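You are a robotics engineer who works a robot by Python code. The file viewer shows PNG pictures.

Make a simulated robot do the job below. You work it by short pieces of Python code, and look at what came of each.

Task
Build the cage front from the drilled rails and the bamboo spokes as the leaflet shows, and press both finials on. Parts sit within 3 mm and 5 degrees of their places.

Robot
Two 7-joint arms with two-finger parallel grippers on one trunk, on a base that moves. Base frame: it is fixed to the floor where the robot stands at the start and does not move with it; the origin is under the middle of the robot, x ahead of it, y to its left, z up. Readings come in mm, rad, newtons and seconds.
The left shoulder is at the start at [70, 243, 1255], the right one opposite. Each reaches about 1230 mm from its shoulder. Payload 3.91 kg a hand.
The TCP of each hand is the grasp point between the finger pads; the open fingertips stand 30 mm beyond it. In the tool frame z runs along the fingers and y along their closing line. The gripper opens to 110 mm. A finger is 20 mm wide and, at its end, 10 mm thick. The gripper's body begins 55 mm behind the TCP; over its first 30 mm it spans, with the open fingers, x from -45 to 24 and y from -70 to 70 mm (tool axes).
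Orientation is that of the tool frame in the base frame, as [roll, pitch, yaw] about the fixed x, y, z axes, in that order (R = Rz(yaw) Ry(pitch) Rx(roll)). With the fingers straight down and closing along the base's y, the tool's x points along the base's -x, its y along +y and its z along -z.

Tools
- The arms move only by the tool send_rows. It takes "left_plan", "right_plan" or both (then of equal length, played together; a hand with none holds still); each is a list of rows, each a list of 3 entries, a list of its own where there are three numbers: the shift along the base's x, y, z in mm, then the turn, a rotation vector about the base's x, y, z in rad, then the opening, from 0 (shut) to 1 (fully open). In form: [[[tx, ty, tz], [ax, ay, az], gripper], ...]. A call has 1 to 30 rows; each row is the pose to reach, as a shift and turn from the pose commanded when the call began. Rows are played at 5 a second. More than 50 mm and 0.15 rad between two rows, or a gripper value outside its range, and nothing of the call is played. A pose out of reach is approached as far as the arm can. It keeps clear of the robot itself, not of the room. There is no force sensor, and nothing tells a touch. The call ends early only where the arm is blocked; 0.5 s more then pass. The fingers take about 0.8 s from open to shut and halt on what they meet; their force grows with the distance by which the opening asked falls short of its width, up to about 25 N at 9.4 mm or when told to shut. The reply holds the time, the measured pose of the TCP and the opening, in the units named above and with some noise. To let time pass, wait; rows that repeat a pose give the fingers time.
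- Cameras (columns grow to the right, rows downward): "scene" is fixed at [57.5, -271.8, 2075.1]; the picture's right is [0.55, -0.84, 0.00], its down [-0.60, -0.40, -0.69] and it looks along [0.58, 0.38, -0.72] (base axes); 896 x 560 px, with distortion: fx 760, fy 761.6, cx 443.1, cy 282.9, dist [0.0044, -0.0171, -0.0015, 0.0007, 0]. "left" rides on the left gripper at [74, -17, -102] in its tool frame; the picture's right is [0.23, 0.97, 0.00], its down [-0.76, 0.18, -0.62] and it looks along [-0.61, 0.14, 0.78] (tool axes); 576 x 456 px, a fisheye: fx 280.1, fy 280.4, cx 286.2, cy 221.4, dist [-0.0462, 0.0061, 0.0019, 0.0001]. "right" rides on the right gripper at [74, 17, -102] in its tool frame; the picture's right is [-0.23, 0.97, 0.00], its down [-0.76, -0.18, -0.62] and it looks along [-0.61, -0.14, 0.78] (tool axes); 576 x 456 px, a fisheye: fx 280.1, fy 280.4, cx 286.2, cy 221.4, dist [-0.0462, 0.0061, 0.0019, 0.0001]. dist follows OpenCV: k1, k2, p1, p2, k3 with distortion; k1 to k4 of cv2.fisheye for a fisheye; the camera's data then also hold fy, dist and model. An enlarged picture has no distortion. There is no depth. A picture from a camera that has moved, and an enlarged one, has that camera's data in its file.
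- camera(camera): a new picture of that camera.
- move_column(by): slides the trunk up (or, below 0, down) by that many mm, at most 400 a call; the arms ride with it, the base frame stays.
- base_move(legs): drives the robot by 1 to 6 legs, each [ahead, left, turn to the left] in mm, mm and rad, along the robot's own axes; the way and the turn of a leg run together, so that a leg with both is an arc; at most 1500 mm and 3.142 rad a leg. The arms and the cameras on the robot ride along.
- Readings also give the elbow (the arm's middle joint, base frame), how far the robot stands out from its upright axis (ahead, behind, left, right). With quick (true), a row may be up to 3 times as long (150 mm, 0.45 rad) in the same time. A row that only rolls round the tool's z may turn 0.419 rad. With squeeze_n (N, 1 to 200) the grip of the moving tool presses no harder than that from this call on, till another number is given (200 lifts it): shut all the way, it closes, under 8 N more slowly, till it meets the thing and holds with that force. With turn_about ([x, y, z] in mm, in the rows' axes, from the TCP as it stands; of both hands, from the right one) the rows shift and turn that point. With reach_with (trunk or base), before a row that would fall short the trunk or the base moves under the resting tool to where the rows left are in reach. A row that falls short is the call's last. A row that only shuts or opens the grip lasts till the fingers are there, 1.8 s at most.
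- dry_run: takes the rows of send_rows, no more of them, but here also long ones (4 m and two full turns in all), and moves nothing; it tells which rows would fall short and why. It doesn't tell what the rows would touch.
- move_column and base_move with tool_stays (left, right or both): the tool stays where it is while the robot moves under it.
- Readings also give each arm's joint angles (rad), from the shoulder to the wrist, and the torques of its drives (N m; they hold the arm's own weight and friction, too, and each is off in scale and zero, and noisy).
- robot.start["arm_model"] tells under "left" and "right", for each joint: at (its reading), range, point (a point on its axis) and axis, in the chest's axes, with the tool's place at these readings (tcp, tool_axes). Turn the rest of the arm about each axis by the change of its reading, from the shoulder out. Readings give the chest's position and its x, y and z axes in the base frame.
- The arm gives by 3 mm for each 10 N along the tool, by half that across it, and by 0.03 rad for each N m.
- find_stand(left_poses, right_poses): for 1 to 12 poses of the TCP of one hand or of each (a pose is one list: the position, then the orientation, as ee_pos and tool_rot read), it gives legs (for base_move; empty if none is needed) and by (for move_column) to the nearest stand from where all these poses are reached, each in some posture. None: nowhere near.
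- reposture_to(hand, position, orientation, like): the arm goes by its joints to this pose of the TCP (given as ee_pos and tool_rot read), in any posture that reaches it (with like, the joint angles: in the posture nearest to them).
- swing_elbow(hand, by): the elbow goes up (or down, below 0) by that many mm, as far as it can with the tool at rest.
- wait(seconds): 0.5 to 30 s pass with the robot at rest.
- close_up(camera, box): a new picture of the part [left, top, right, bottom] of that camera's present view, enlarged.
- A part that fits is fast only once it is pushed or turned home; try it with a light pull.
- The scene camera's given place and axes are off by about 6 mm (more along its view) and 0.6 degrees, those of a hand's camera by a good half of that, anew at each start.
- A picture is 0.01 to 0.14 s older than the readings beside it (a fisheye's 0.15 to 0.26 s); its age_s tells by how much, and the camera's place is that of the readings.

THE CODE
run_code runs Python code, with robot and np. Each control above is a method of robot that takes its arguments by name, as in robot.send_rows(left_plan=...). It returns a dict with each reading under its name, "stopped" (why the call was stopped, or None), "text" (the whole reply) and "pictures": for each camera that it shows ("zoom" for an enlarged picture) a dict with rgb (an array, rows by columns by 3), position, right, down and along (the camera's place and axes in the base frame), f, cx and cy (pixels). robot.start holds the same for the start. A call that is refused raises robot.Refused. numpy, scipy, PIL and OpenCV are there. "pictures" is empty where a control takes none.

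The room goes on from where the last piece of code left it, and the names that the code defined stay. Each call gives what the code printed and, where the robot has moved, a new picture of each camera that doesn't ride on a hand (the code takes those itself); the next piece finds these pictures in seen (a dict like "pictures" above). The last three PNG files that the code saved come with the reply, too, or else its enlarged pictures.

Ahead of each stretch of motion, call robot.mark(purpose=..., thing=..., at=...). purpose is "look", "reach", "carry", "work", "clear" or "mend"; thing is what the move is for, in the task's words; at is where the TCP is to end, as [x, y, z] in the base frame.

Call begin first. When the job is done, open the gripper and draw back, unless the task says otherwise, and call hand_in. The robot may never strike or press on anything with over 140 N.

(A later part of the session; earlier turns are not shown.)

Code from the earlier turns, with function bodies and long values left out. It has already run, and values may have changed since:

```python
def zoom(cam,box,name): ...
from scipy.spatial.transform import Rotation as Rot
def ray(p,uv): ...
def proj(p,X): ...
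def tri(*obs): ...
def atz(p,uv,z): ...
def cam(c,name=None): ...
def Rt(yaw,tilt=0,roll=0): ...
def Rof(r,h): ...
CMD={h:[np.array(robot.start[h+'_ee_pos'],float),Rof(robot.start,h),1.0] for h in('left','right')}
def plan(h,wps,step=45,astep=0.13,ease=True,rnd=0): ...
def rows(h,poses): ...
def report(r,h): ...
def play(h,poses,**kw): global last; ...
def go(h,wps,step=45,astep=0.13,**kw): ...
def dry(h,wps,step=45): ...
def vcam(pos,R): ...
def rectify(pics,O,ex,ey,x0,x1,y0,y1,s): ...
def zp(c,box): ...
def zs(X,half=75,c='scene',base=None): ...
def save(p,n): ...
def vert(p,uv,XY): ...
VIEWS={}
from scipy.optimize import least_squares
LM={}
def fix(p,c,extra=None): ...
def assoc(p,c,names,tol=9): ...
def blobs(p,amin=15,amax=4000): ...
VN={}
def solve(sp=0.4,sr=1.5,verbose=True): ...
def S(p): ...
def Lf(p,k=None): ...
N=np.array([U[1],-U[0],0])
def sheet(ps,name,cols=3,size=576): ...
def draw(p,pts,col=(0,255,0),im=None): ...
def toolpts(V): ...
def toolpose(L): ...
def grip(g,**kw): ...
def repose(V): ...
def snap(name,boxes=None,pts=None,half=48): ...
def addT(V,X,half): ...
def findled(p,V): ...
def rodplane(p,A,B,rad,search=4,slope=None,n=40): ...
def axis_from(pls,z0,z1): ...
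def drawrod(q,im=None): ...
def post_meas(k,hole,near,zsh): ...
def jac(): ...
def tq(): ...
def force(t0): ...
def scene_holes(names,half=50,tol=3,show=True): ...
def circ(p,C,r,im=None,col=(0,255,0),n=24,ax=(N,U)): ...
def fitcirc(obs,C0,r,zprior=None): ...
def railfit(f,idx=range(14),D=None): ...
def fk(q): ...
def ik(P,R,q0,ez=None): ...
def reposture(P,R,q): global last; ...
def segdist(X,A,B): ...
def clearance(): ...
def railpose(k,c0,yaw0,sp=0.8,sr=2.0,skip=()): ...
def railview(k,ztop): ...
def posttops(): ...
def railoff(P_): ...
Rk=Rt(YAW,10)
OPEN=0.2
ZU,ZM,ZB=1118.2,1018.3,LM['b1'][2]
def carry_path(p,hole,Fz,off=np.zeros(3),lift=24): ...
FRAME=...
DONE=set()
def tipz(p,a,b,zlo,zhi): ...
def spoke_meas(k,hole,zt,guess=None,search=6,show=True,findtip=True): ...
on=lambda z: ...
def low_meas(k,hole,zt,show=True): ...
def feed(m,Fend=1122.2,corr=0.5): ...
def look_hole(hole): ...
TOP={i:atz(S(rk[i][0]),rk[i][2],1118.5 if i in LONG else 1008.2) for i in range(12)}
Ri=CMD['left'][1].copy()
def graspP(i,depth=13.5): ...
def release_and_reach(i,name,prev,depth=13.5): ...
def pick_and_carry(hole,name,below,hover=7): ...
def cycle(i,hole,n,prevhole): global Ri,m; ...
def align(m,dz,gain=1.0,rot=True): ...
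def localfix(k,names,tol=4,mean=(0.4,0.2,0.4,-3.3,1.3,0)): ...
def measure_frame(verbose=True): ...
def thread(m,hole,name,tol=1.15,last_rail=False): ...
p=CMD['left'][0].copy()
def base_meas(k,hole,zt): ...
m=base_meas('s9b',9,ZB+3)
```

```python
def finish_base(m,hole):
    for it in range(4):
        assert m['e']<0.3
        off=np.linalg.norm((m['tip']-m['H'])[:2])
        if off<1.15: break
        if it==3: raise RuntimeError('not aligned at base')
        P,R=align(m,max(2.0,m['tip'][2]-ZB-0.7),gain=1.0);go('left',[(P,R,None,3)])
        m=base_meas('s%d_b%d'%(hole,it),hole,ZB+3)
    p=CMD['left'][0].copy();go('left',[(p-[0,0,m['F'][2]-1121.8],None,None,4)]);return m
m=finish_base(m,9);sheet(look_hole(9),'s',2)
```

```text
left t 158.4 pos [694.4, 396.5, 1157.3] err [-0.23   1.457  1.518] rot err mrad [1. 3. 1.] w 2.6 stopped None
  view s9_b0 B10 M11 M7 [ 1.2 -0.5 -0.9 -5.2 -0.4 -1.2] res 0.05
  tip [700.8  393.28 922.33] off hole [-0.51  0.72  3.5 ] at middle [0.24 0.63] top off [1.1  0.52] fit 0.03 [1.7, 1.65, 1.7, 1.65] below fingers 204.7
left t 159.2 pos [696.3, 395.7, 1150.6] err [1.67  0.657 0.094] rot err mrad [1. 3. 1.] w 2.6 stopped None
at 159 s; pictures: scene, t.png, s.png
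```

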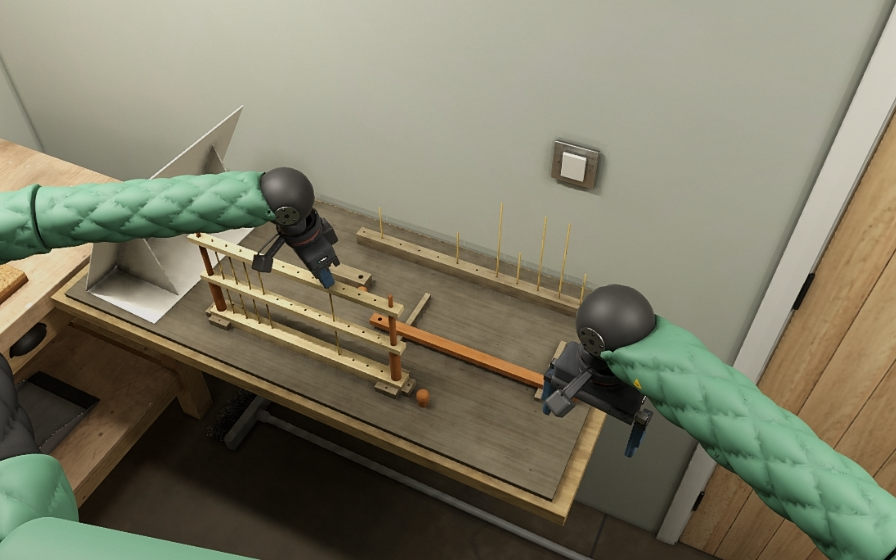

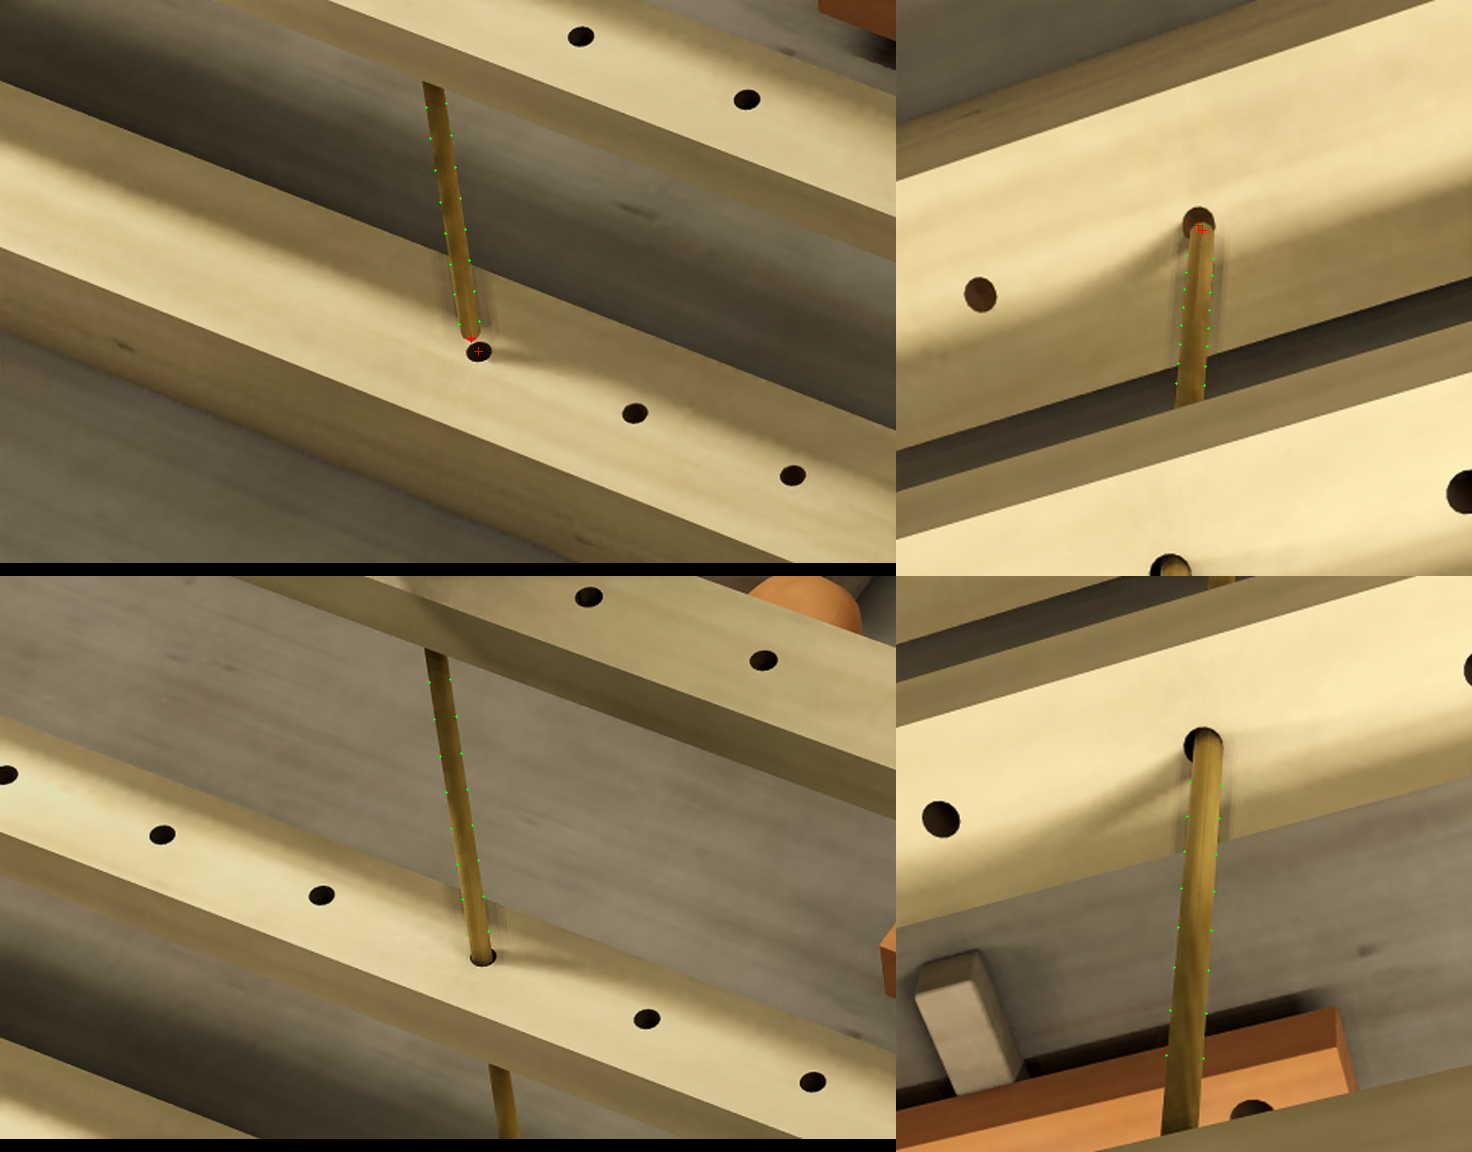

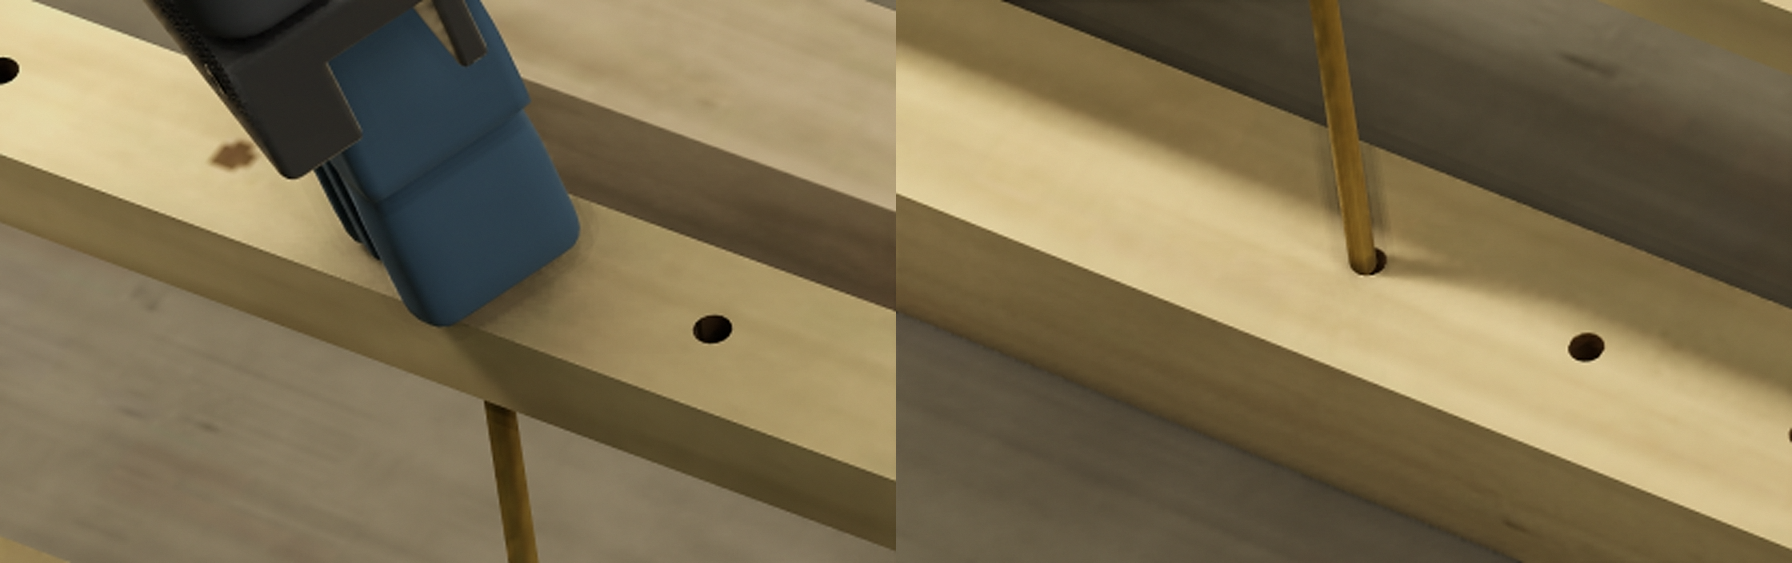

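```python
robot.mark(purpose='clear',thing='long spoke 5',at=(CMD['left'][0]+[0,0,40]).tolist())
grip(0.1)
v=snap('rel9',pts=[LM['U9']+[0,0,6]],half=30)
sheet([*look_hole(9),v['T'][0]],'s',2)
```

```text
left t 160.0 pos [696.7, 395.6, 1150.9] err [2.07  0.557 0.394] rot err mrad [1. 3. 1.] w 10.7 stopped None
at 160 s; pictures: scene, s.png
```

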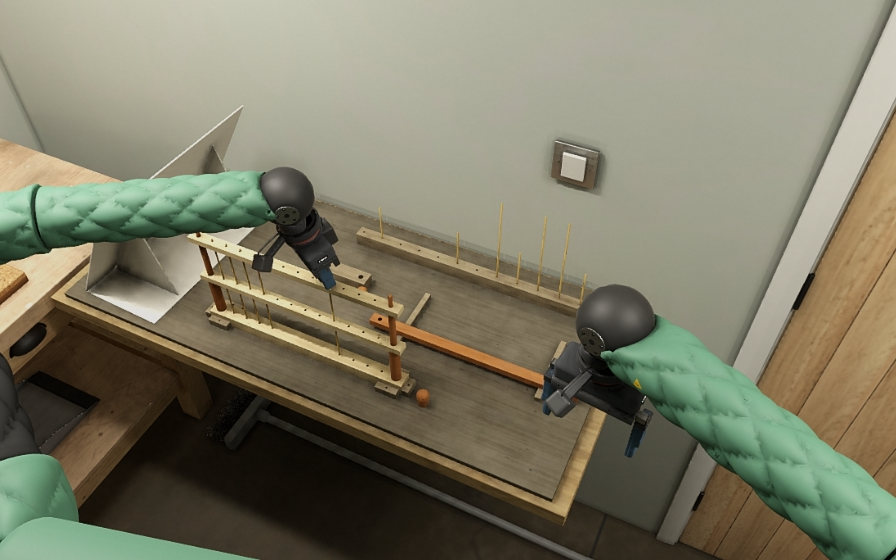

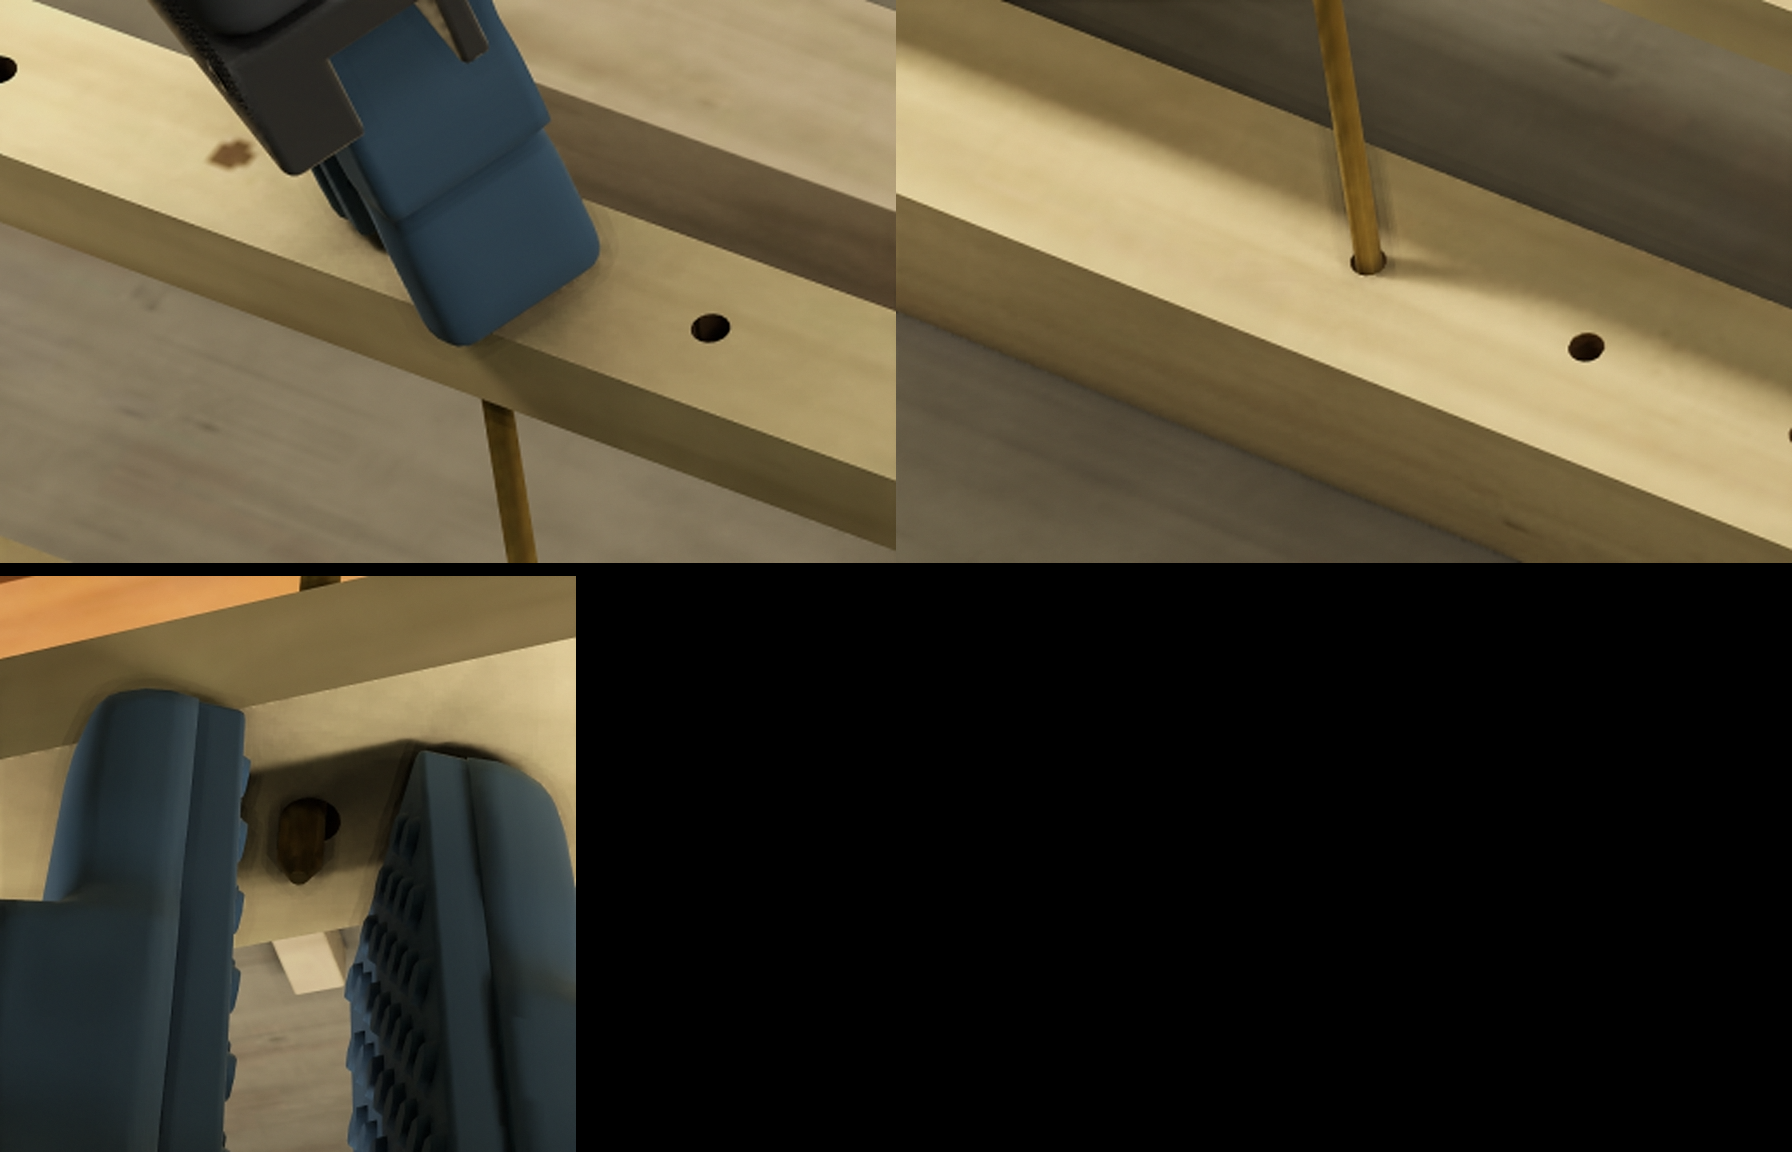

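```python
def feed(m,hole):
    p,R,_=CMD['left'];p=p.copy();d=(m['H']-m['b'])*[.7,.7,0];dzb=m['tip'][2]-ZB
    go('left',[(p+[0,0,-9],None,None,5),(p+d+[0,0,-dzb+10],None,None,25),(p+d+[0,0,-dzb+4],None,None,8)])
    return finish_base(base_meas('s%d_b'%hole,hole,ZB+4),hole)
def release_and_reach(i,name,prev,depth=13.5):
    p=CMD['left'][0].copy();g=graspP(i,depth)
    if CMD['left'][2]<0.05:
        robot.mark(purpose='clear',thing=prev,at=(p+[0,0,40]).tolist());grip(0.1)
    robot.mark(purpose='reach',thing=name,at=g.tolist())
    over=g+[0,0,48]-N*18
    W=[(p+[0,0,32],None,None,20),(p+[0,0,50]+N*35,None,None,40)]
    if g[2]<1100: W.append((np.array([*(p*.35+g*.65)[:2],1160]),Rk,OPEN))
    go('left',W+[(over,Rk,OPEN),(g+[0,0,20],None,None,30),(g,None,None,14)]);clearance()
    k='k%d'%i;v=snap(k,pts=[TOP[i]-[0,0,8]],half=40);v['S']=[zs(TOP[i],40)]
    return v
def cycle(i,hole,n,prevhole,stop_mid=False):
    global Ri,m
    DONE.add(prevhole);Ri=Rot.from_matrix(np.stack([Ri,CMD['left'][1]])).mean().as_matrix()
    v=release_and_reach(i,'long spoke %d'%n,'long spoke %d'%(n-1))
    prev=look_hole(prevhole)[0];measure_frame()
    m=pick_and_carry(hole,'long spoke %d'%n,210)
    m=thread(m,hole,'long spoke %d'%n)
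    if not stop_mid: m=feed(m,hole)
    sheet([prev,v['T'][0],*look_hole(hole)],'s',2)
cycle(7,10,6,9)
```

```text
left t 164.0 pos [1045.4, 246.0, 1135.4] err [-0.231  0.485  0.843] rot err mrad [ 4.  1. -2.] w 21.8 stopped None
  elbow [549.5, 459.3, 1384.5] forearm axis to frame top 217
  U 6 holes, moved [ 0.26 -0.  ] spread 0.14
  M 6 holes, moved [0.23 0.08] spread 0.06
  B 3 holes, moved [-0.01  0.  ] spread 0.02
left t 166.2 pos [1045.9, 245.8, 1135.4] err [0.269 0.285 0.843] rot err mrad [-2.  5. -4.] w 2.5 stopped None
left t 170.7 pos [699.6, 365.4, 1364.8] err [-0.502  1.091  0.237] rot err mrad [-3. -1.  3.] w 2.5 stopped None
  view s10 B10 B11 B12 M10 M11 M6 M7 M8 U11 U12 U7 [-0.2  1.8  0.1 -3.9  2.  -0.8] res 0.14
  tip [ 707.92  363.49 1124.4 ] off hole [2.08 1.38 6.2 ] lean mrad [-9.5  5. ] top off [0.08 2.43] fit 0.1 [1.55, 1.65, 1.7, 1.7] below fingers 211.1
left t 171.4 pos [700.7, 362.5, 1361.3] err [ 1.09  -0.213  0.293] rot err mrad [-5. -5.  3.] w 2.5 stopped None
  view s10_0 B11 B12 M10 M11 M6 M7 M8 U11 U12 U7 [-1.6  1.7  0.8 -2.7  2.  -1.7] res 0.13
  tip [ 706.87  360.81 1122.1 ] off hole [ 1.03 -1.3   3.9 ] lean mrad [-9.3  4.3] top off [-0.92 -0.39] fit 0.1 [1.65, 1.65, 1.7, 1.7] below fingers 210.7
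left t 172.0 pos [699.4, 363.7, 1358.2] err [-0.539  0.319 -1.254] rot err mrad [-2. -4.  5.] w 2.5 stopped None
  view s10_1 B10 B11 B12 M10 M11 M6 M7 M8 U11 U12 U7 [ 0.4  0.3  2.8 -4.1  0.5 -2.2] res 0.13
  tip [ 705.85  362.1  1121.  ] off hole [ 0.01 -0.01  2.8 ] lean mrad [-3.9 -1.5] top off [-0.79 -0.33] fit 0.1 [1.65, 1.65, 1.7, 1.7] below fingers 210.6
left t 173.8 pos [700.3, 365.5, 1262.3] err [0.091 2.003 1.046] rot err mrad [-2. -4.  5.] w 2.5 stopped None
  view s10_m B10 B11 B12 M11 M7 M8 U11 [ 1.  -0.3  1.6 -3.7  1.5 -2.5] res 0.1
  tip [ 706.29  362.54 1023.  ] off hole [0.82 0.53 4.7 ] at upper [0.54 0.65] top off [1.01 1.01] fit 0.05 [1.6, 1.65, 1.65, 1.7] below fingers 211.5
left t 175.7 pos [698.0, 361.3, 1159.9] err [-1.499 -1.489 -1.183] rot err mrad [-1. -4.  5.] w 2.5 stopped None
  view s10_b B11 M11 M8 [ 2.   2.1  1.  -7.8  5.3 -3.2] res 0.12
  tip [704.9  361.89 921.13] off hole [-0.53  0.02  2.3 ] at middle [-0.57 -0.31] top off [-0.62 -0.7 ] fit 0.04 [1.7, 1.7, 1.65, 1.65] below fingers 210.3
left t 176.7 pos [698.7, 362.1, 1151.2] err [-0.799 -0.689 -0.21 ] rot err mrad [-1. -4.  5.] w 2.5 stopped None
at 177 s; pictures: scene, t.png, s.png
```

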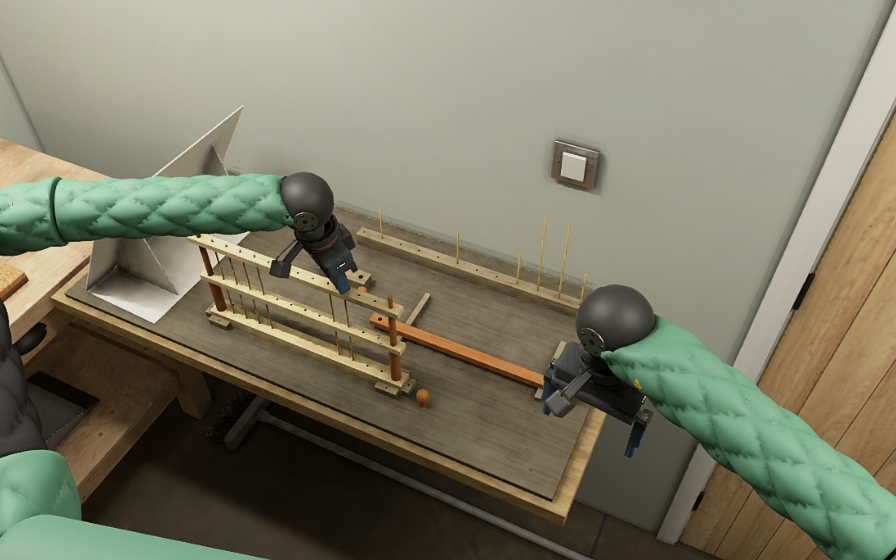

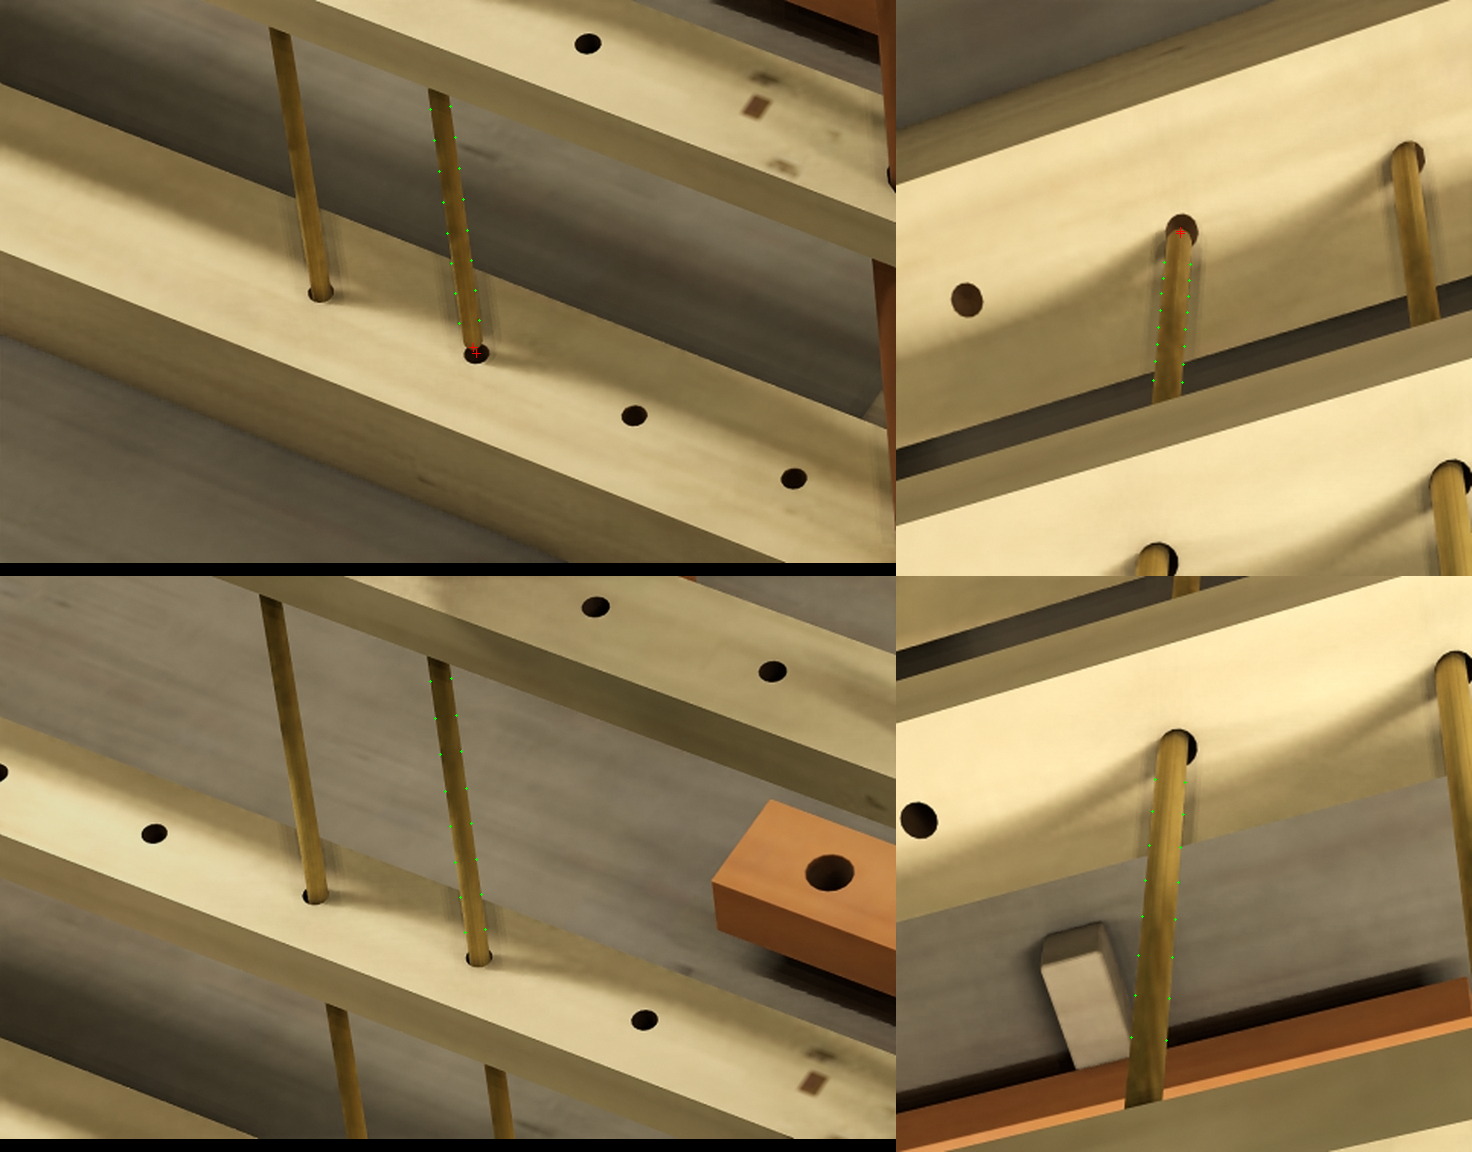

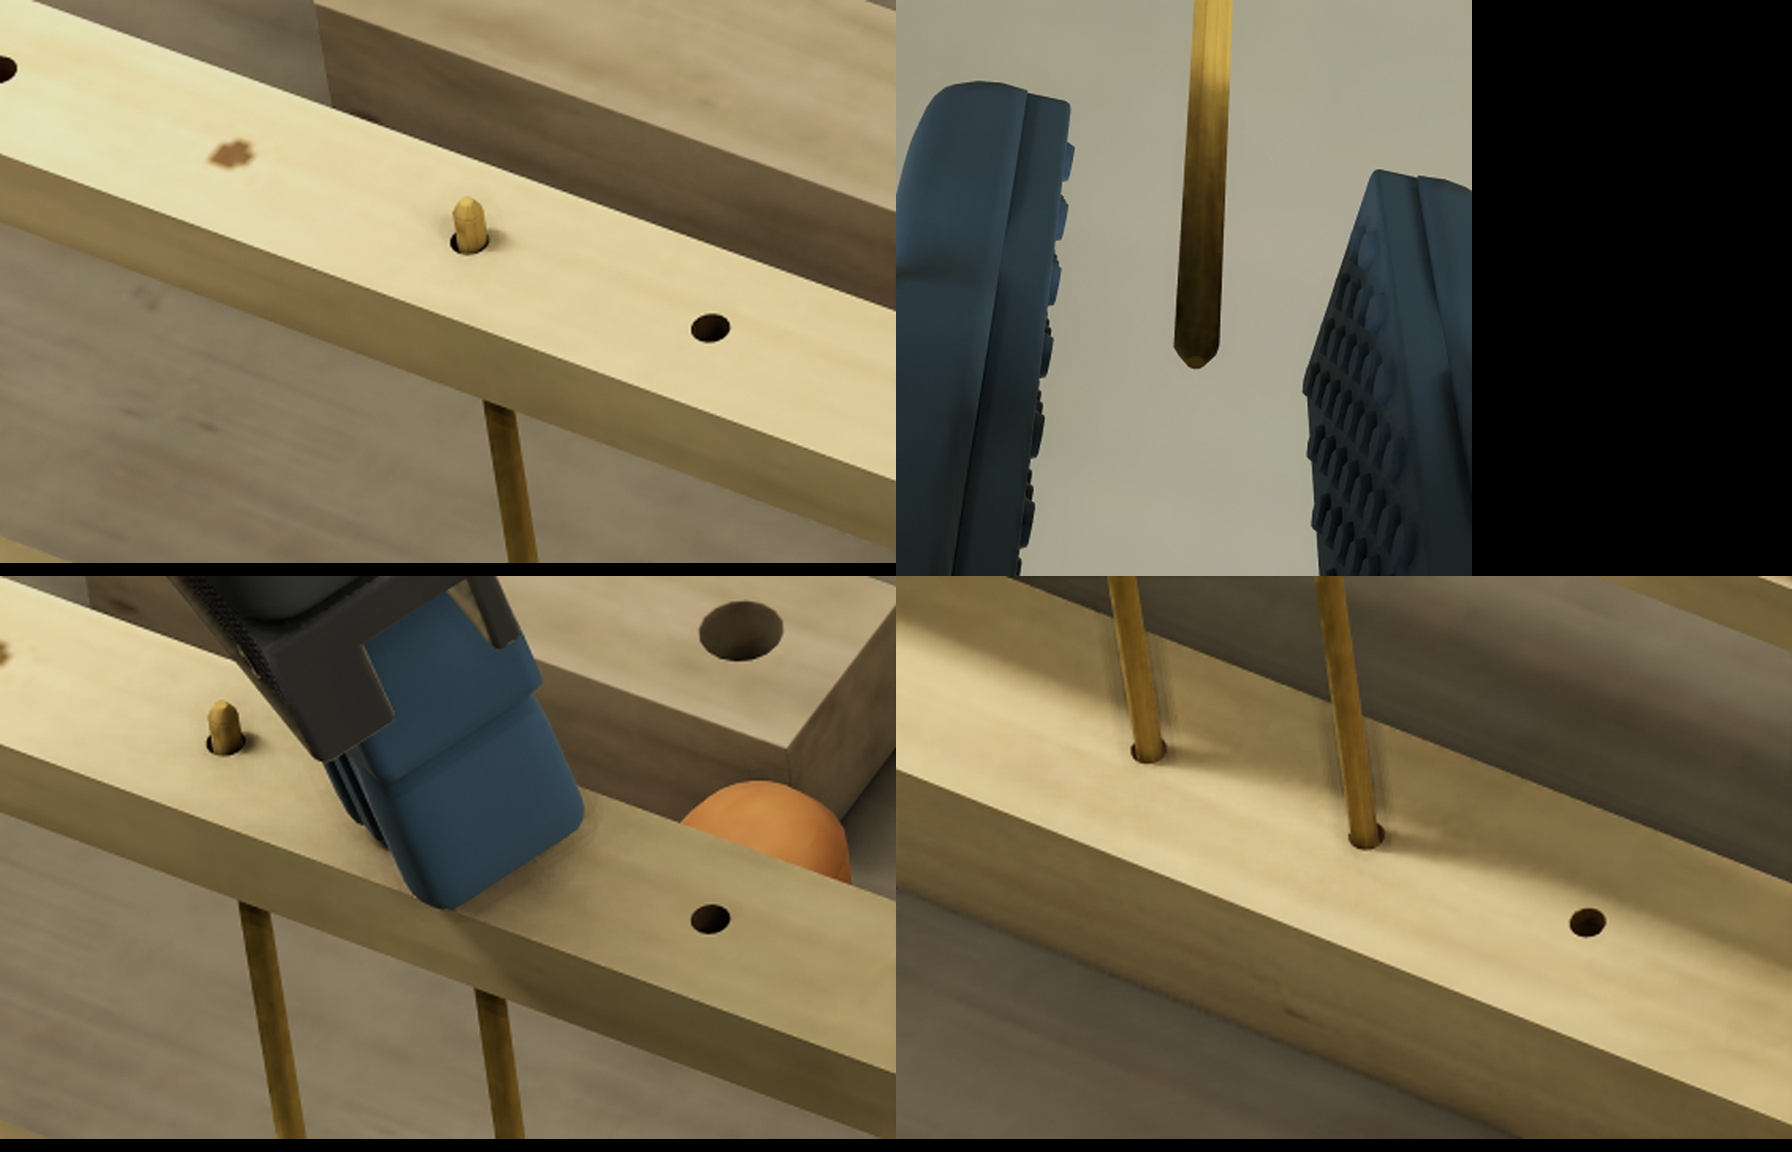

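```python
_snap=snap
EXTRA=[]
def snap(name,boxes=None,pts=None,half=48):
    return _snap(name,boxes,(list(pts) if pts is not None else [])+([LM[n] for n in EXTRA] if name[0]=='s' else []),half)
EXTRA=['M7','U6','B12']
cycle(9,11,7,10)
```

```text
left t 177.2 pos [698.3, 362.1, 1151.4] err [-1.199 -0.689 -0.01 ] rot err mrad [-2. -4.  3.] w 10.6 stopped None
left t 181.4 pos [1058.1, 156.0, 1137.6] err [0.458 0.092 3.041] rot err mrad [-1. -1.  3.] w 22.7 stopped None
  elbow [576.5, 397.3, 1380.0] forearm axis to frame top 217
  U 5 holes, moved [-0.16 -0.21] spread 0.12
  M 5 holes, moved [-0.01  0.12] spread 0.11
  B 2 holes, moved [-0.01  0.  ] spread 0.01
left t 184.0 pos [1058.6, 156.6, 1135.2] err [0.958 0.692 0.641] rot err mrad [-1. -1.  1.] w 2.5 stopped None
left t 188.9 pos [705.5, 332.6, 1366.3] err [ 1.276 -0.733  1.703] rot err mrad [-0. -1.  2.] w 2.6 stopped None
  view s11 B11 B12 M11 M5 M6 M7 M8 U12 U5 U6 U7 [-0.8  1.6 -0.9 -2.9  1.8 -1.3] res 0.15
  tip [ 710.34  332.38 1124.2 ] off hole [0.53 1.18 6.  ] lean mrad [-3.1 -1.3] top off [-0.14  0.91] fit 0.13 [1.65, 1.65, 1.7, 1.7] below fingers 211.8
left t 189.6 pos [704.3, 332.6, 1362.6] err [0.473 0.152 1.403] rot err mrad [-0. -1.  2.] w 2.6 stopped None
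  view s11_0 B11 B12 M11 M5 M6 M7 M8 U12 U5 U6 U7 [-0.4 -0.1  0.2 -3.4  1.1 -1.6] res 0.16
  tip [ 709.63  330.76 1121.1 ] off hole [-0.18 -0.44  2.9 ] lean mrad [-4.  -1.8] top off [-1.03 -0.81] fit 0.09 [1.65, 1.7, 1.7, 1.7] below fingers 212.3
left t 191.7 pos [704.1, 334.4, 1262.8] err [-0.148  1.515 -0.097] rot err mrad [-0. -1.  2.] w 2.6 stopped None
  view s11_m B11 B12 M5 M6 M7 M8 U5 U6 U7 [ 0.1 -0.9  1.1 -3.3  2.3 -1. ] res 0.11
  tip [ 709.84  331.29 1023.4 ] off hole [ 0.25 -0.16  5.1 ] at upper [-0.51  0.2 ] top off [-0.94  0.1 ] fit 0.09 [1.6, 1.65, 1.65, 1.7] below fingers 211.1
left t 193.4 pos [706.7, 333.4, 1162.7] err [1.791 0.587 0.373] rot err mrad [-0. -1.  2.] w 2.6 stopped None
  view s11_b B11 B12 M5 M6 M7 U6 [-1.5  0.   2.1 -3.5  2.8  0.5] res 0.08
  tip [709.34 331.32 922.23] off hole [-0.21  0.13  3.4 ] at middle [-0.19  0.21] top off [-0.15  0.3 ] fit 0.03 [1.7, 1.7, 1.65, 1.65] below fingers 213.2
left t 194.8 pos [706.3, 333.4, 1149.3] err [1.391 0.587 0.586] rot err mrad [-0. -1.  2.] w 2.6 stopped None
at 195 s; pictures: scene, t.png, s.png
```

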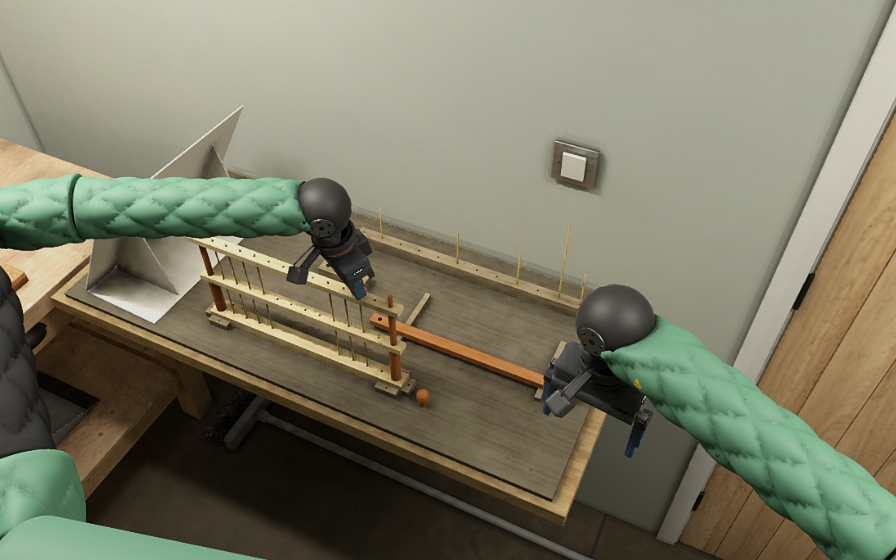

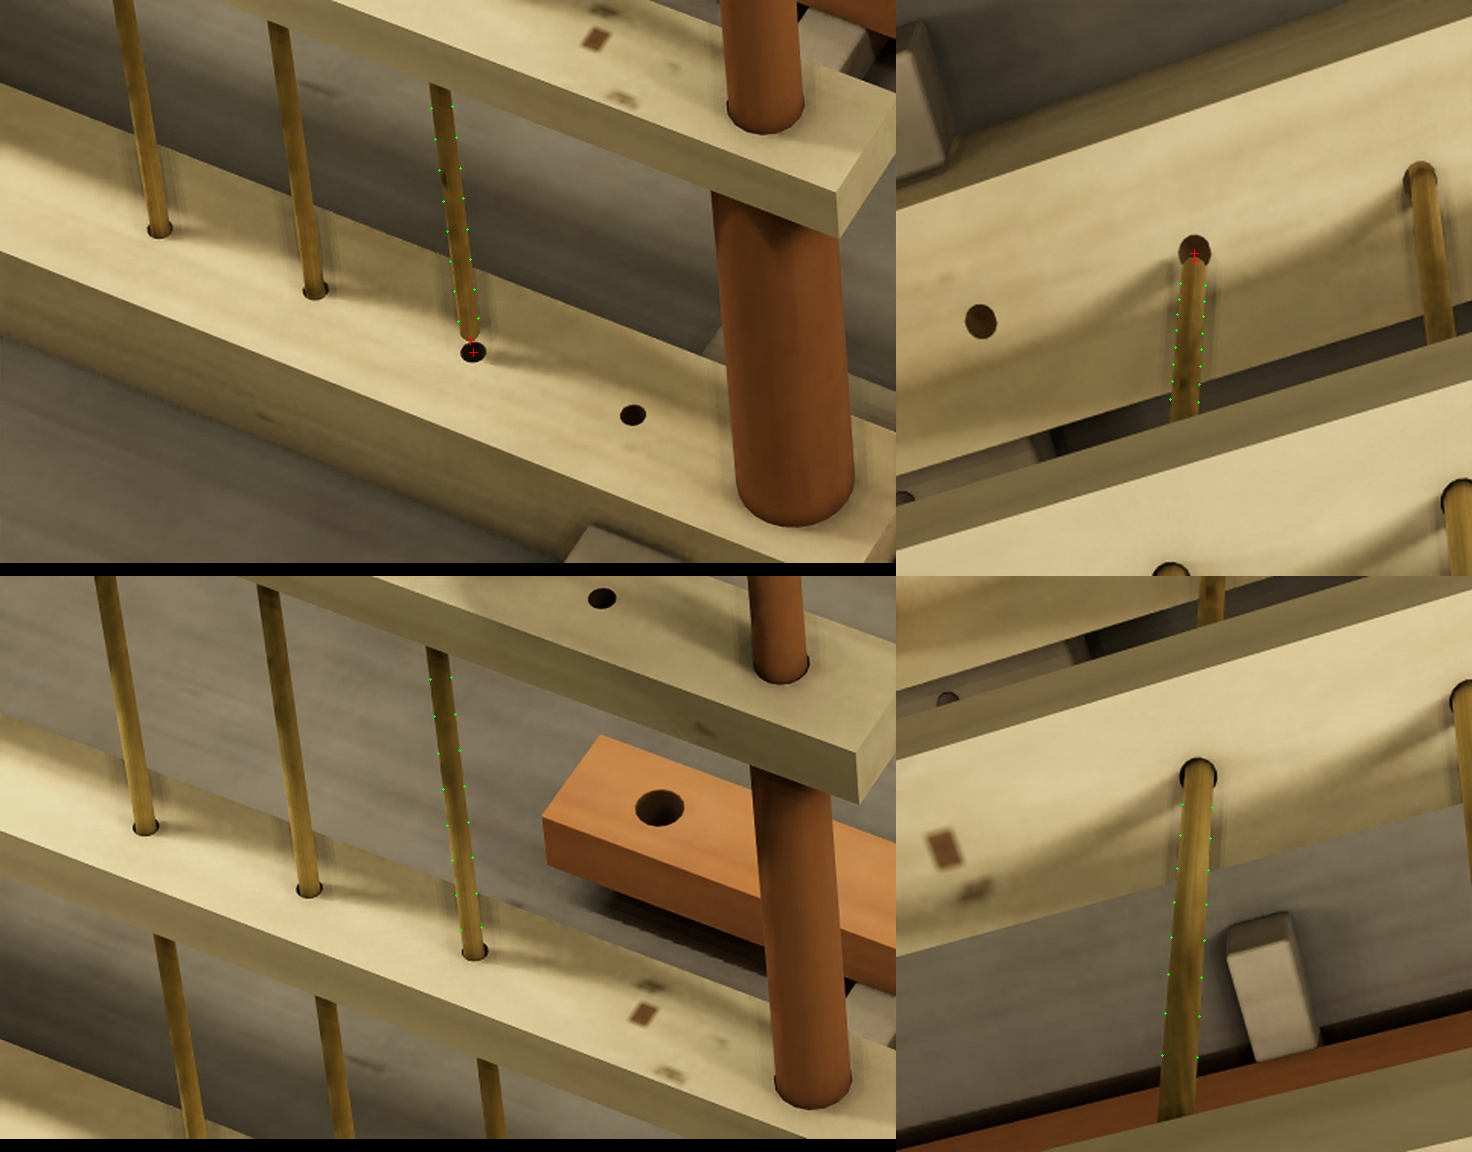

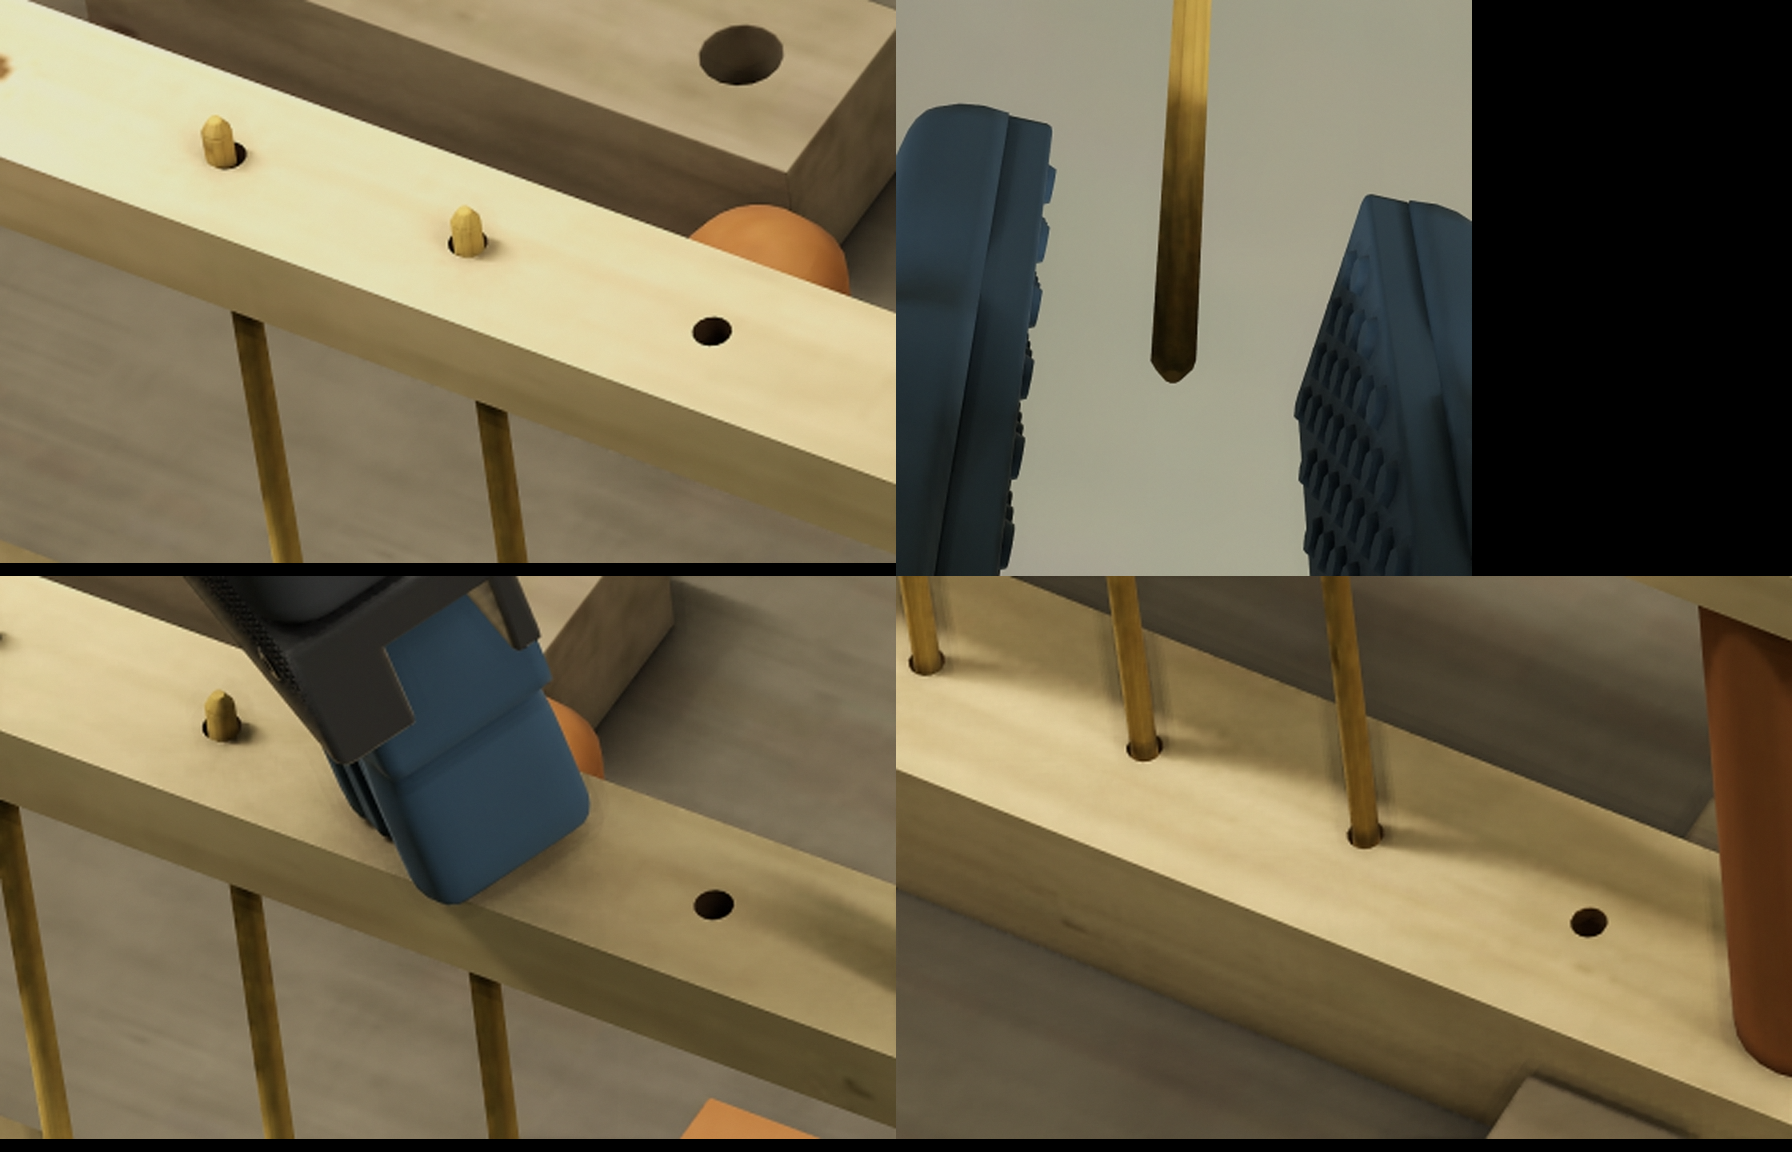

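```python
cycle(10,12,8,11,stop_mid=True)
```

```text
left t 195.4 pos [705.2, 332.9, 1149.1] err [0.291 0.087 0.386] rot err mrad [0. 1. 2.] w 10.4 stopped None
left t 199.6 pos [1064.6, 109.4, 1135.8] err [0.674 0.297 1.243] rot err mrad [5. 0. 4.] w 21.7 stopped None
  elbow [586.5, 360.5, 1371.1] forearm axis to frame top 211
  U 3 holes, moved [0.63 0.02] spread 0.25
  M 4 holes, moved [ 1.2 -0. ] spread 0.09
  B 1 holes, moved [ 0.56 -0.14] spread 0.0
left t 201.5 pos [1064.7, 108.9, 1136.0] err [ 0.774 -0.203  1.443] rot err mrad [-0.  5.  1.] w 2.4 stopped None
left t 206.3 pos [709.5, 302.3, 1365.0] err [ 0.517 -0.363  0.403] rot err mrad [4. 4. 2.] w 2.4 stopped None
  view s12 B12 M5 M6 M7 M8 U12 U5 U6 U7 [-0.9  2.5  0.2 -3.9  0.3 -0.8] res 0.26
  tip [ 716.87  302.71 1123.5 ] off hole [2.3  2.18 5.3 ] lean mrad [-2. -4.] top off [1.88 1.33] fit 0.1 [1.7, 1.75, 1.7, 1.7] below fingers 212.3
left t 207.1 pos [708.4, 299.7, 1362.2] err [ 1.142 -1.33   0.303] rot err mrad [4. 4. 2.] w 2.4 stopped None
  view s12_0 B12 M5 M6 M7 M8 U5 U6 U7 [-0.6  1.4  1.3 -2.1 -0.4 -2. ] res 0.17
  tip [ 714.16  299.64 1123.9 ] off hole [-0.41 -0.89  5.7 ] lean mrad [-2.9 -5. ] top off [-1.02 -1.93] fit 0.15 [1.7, 1.7, 1.7, 1.7] below fingers 210.1
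left t 207.7 pos [706.4, 300.4, 1359.2] err [-1.272 -1.521  0.703] rot err mrad [4. 4. 2.] w 2.4 stopped None
  view s12_1 B12 M5 M6 M7 M8 U5 U6 U7 [ 0.7  1.   2.1 -1.7 -0.5 -1.5] res 0.15
  tip [ 713.52  299.89 1120.7 ] off hole [-1.05 -0.64  2.5 ] lean mrad [-2.8 -4.7] top off [-1.63 -1.62] fit 0.13 [1.7, 1.7, 1.7, 1.7] below fingers 211.2
left t 208.3 pos [709.7, 303.5, 1357.5] err [ 0.977  0.936 -0.697] rot err mrad [4. 4. 2.] w 2.4 stopped None
  view s12_2 B12 M5 M6 M7 M8 U5 U6 U7 [-1.1 -0.4  1.5 -2.9 -0.1 -2. ] res 0.12
  tip [ 715.94  301.27 1119.7 ] off hole [1.37 0.73 1.5 ] lean mrad [-2.5 -4.3] top off [ 0.85 -0.16] fit 0.08 [1.7, 1.75, 1.7, 1.7] below fingers 209.9
left t 208.8 pos [708.0, 302.1, 1358.1] err [ 0.646  0.269 -0.197] rot err mrad [4. 4. 2.] w 2.4 stopped None
  view s12_3 B12 M5 M6 M7 M8 U5 U6 U7 [ 1.3  0.4  0.6 -2.7 -0.7 -1.2] res 0.16
  tip [ 715.49  301.11 1118.7 ] off hole [0.91 0.58 0.5 ] lean mrad [-3.3 -5.1] top off [ 0.23 -0.49] fit 0.11 [1.7, 1.7, 1.7, 1.7] below fingers 210.6
left t 210.6 pos [707.0, 302.2, 1262.3] err [ 0.046  0.402 -0.097] rot err mrad [4. 4. 2.] w 2.4 stopped None
  view s12_m B12 M5 M6 M7 M8 U5 U6 U7 [ 0.7 -0.3  2.  -3.8  1.  -2.2] res 0.12
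  tip [ 713.95  300.82 1023.3 ] off hole [-0.97  0.07  5.  ] at upper [-0.92 -0.37] top off [-1.63 -1.38] fit 0.07 [1.65, 1.7, 1.7, 1.7] below fingers 211.6
at 211 s; pictures: scene, t.png, s.png
```

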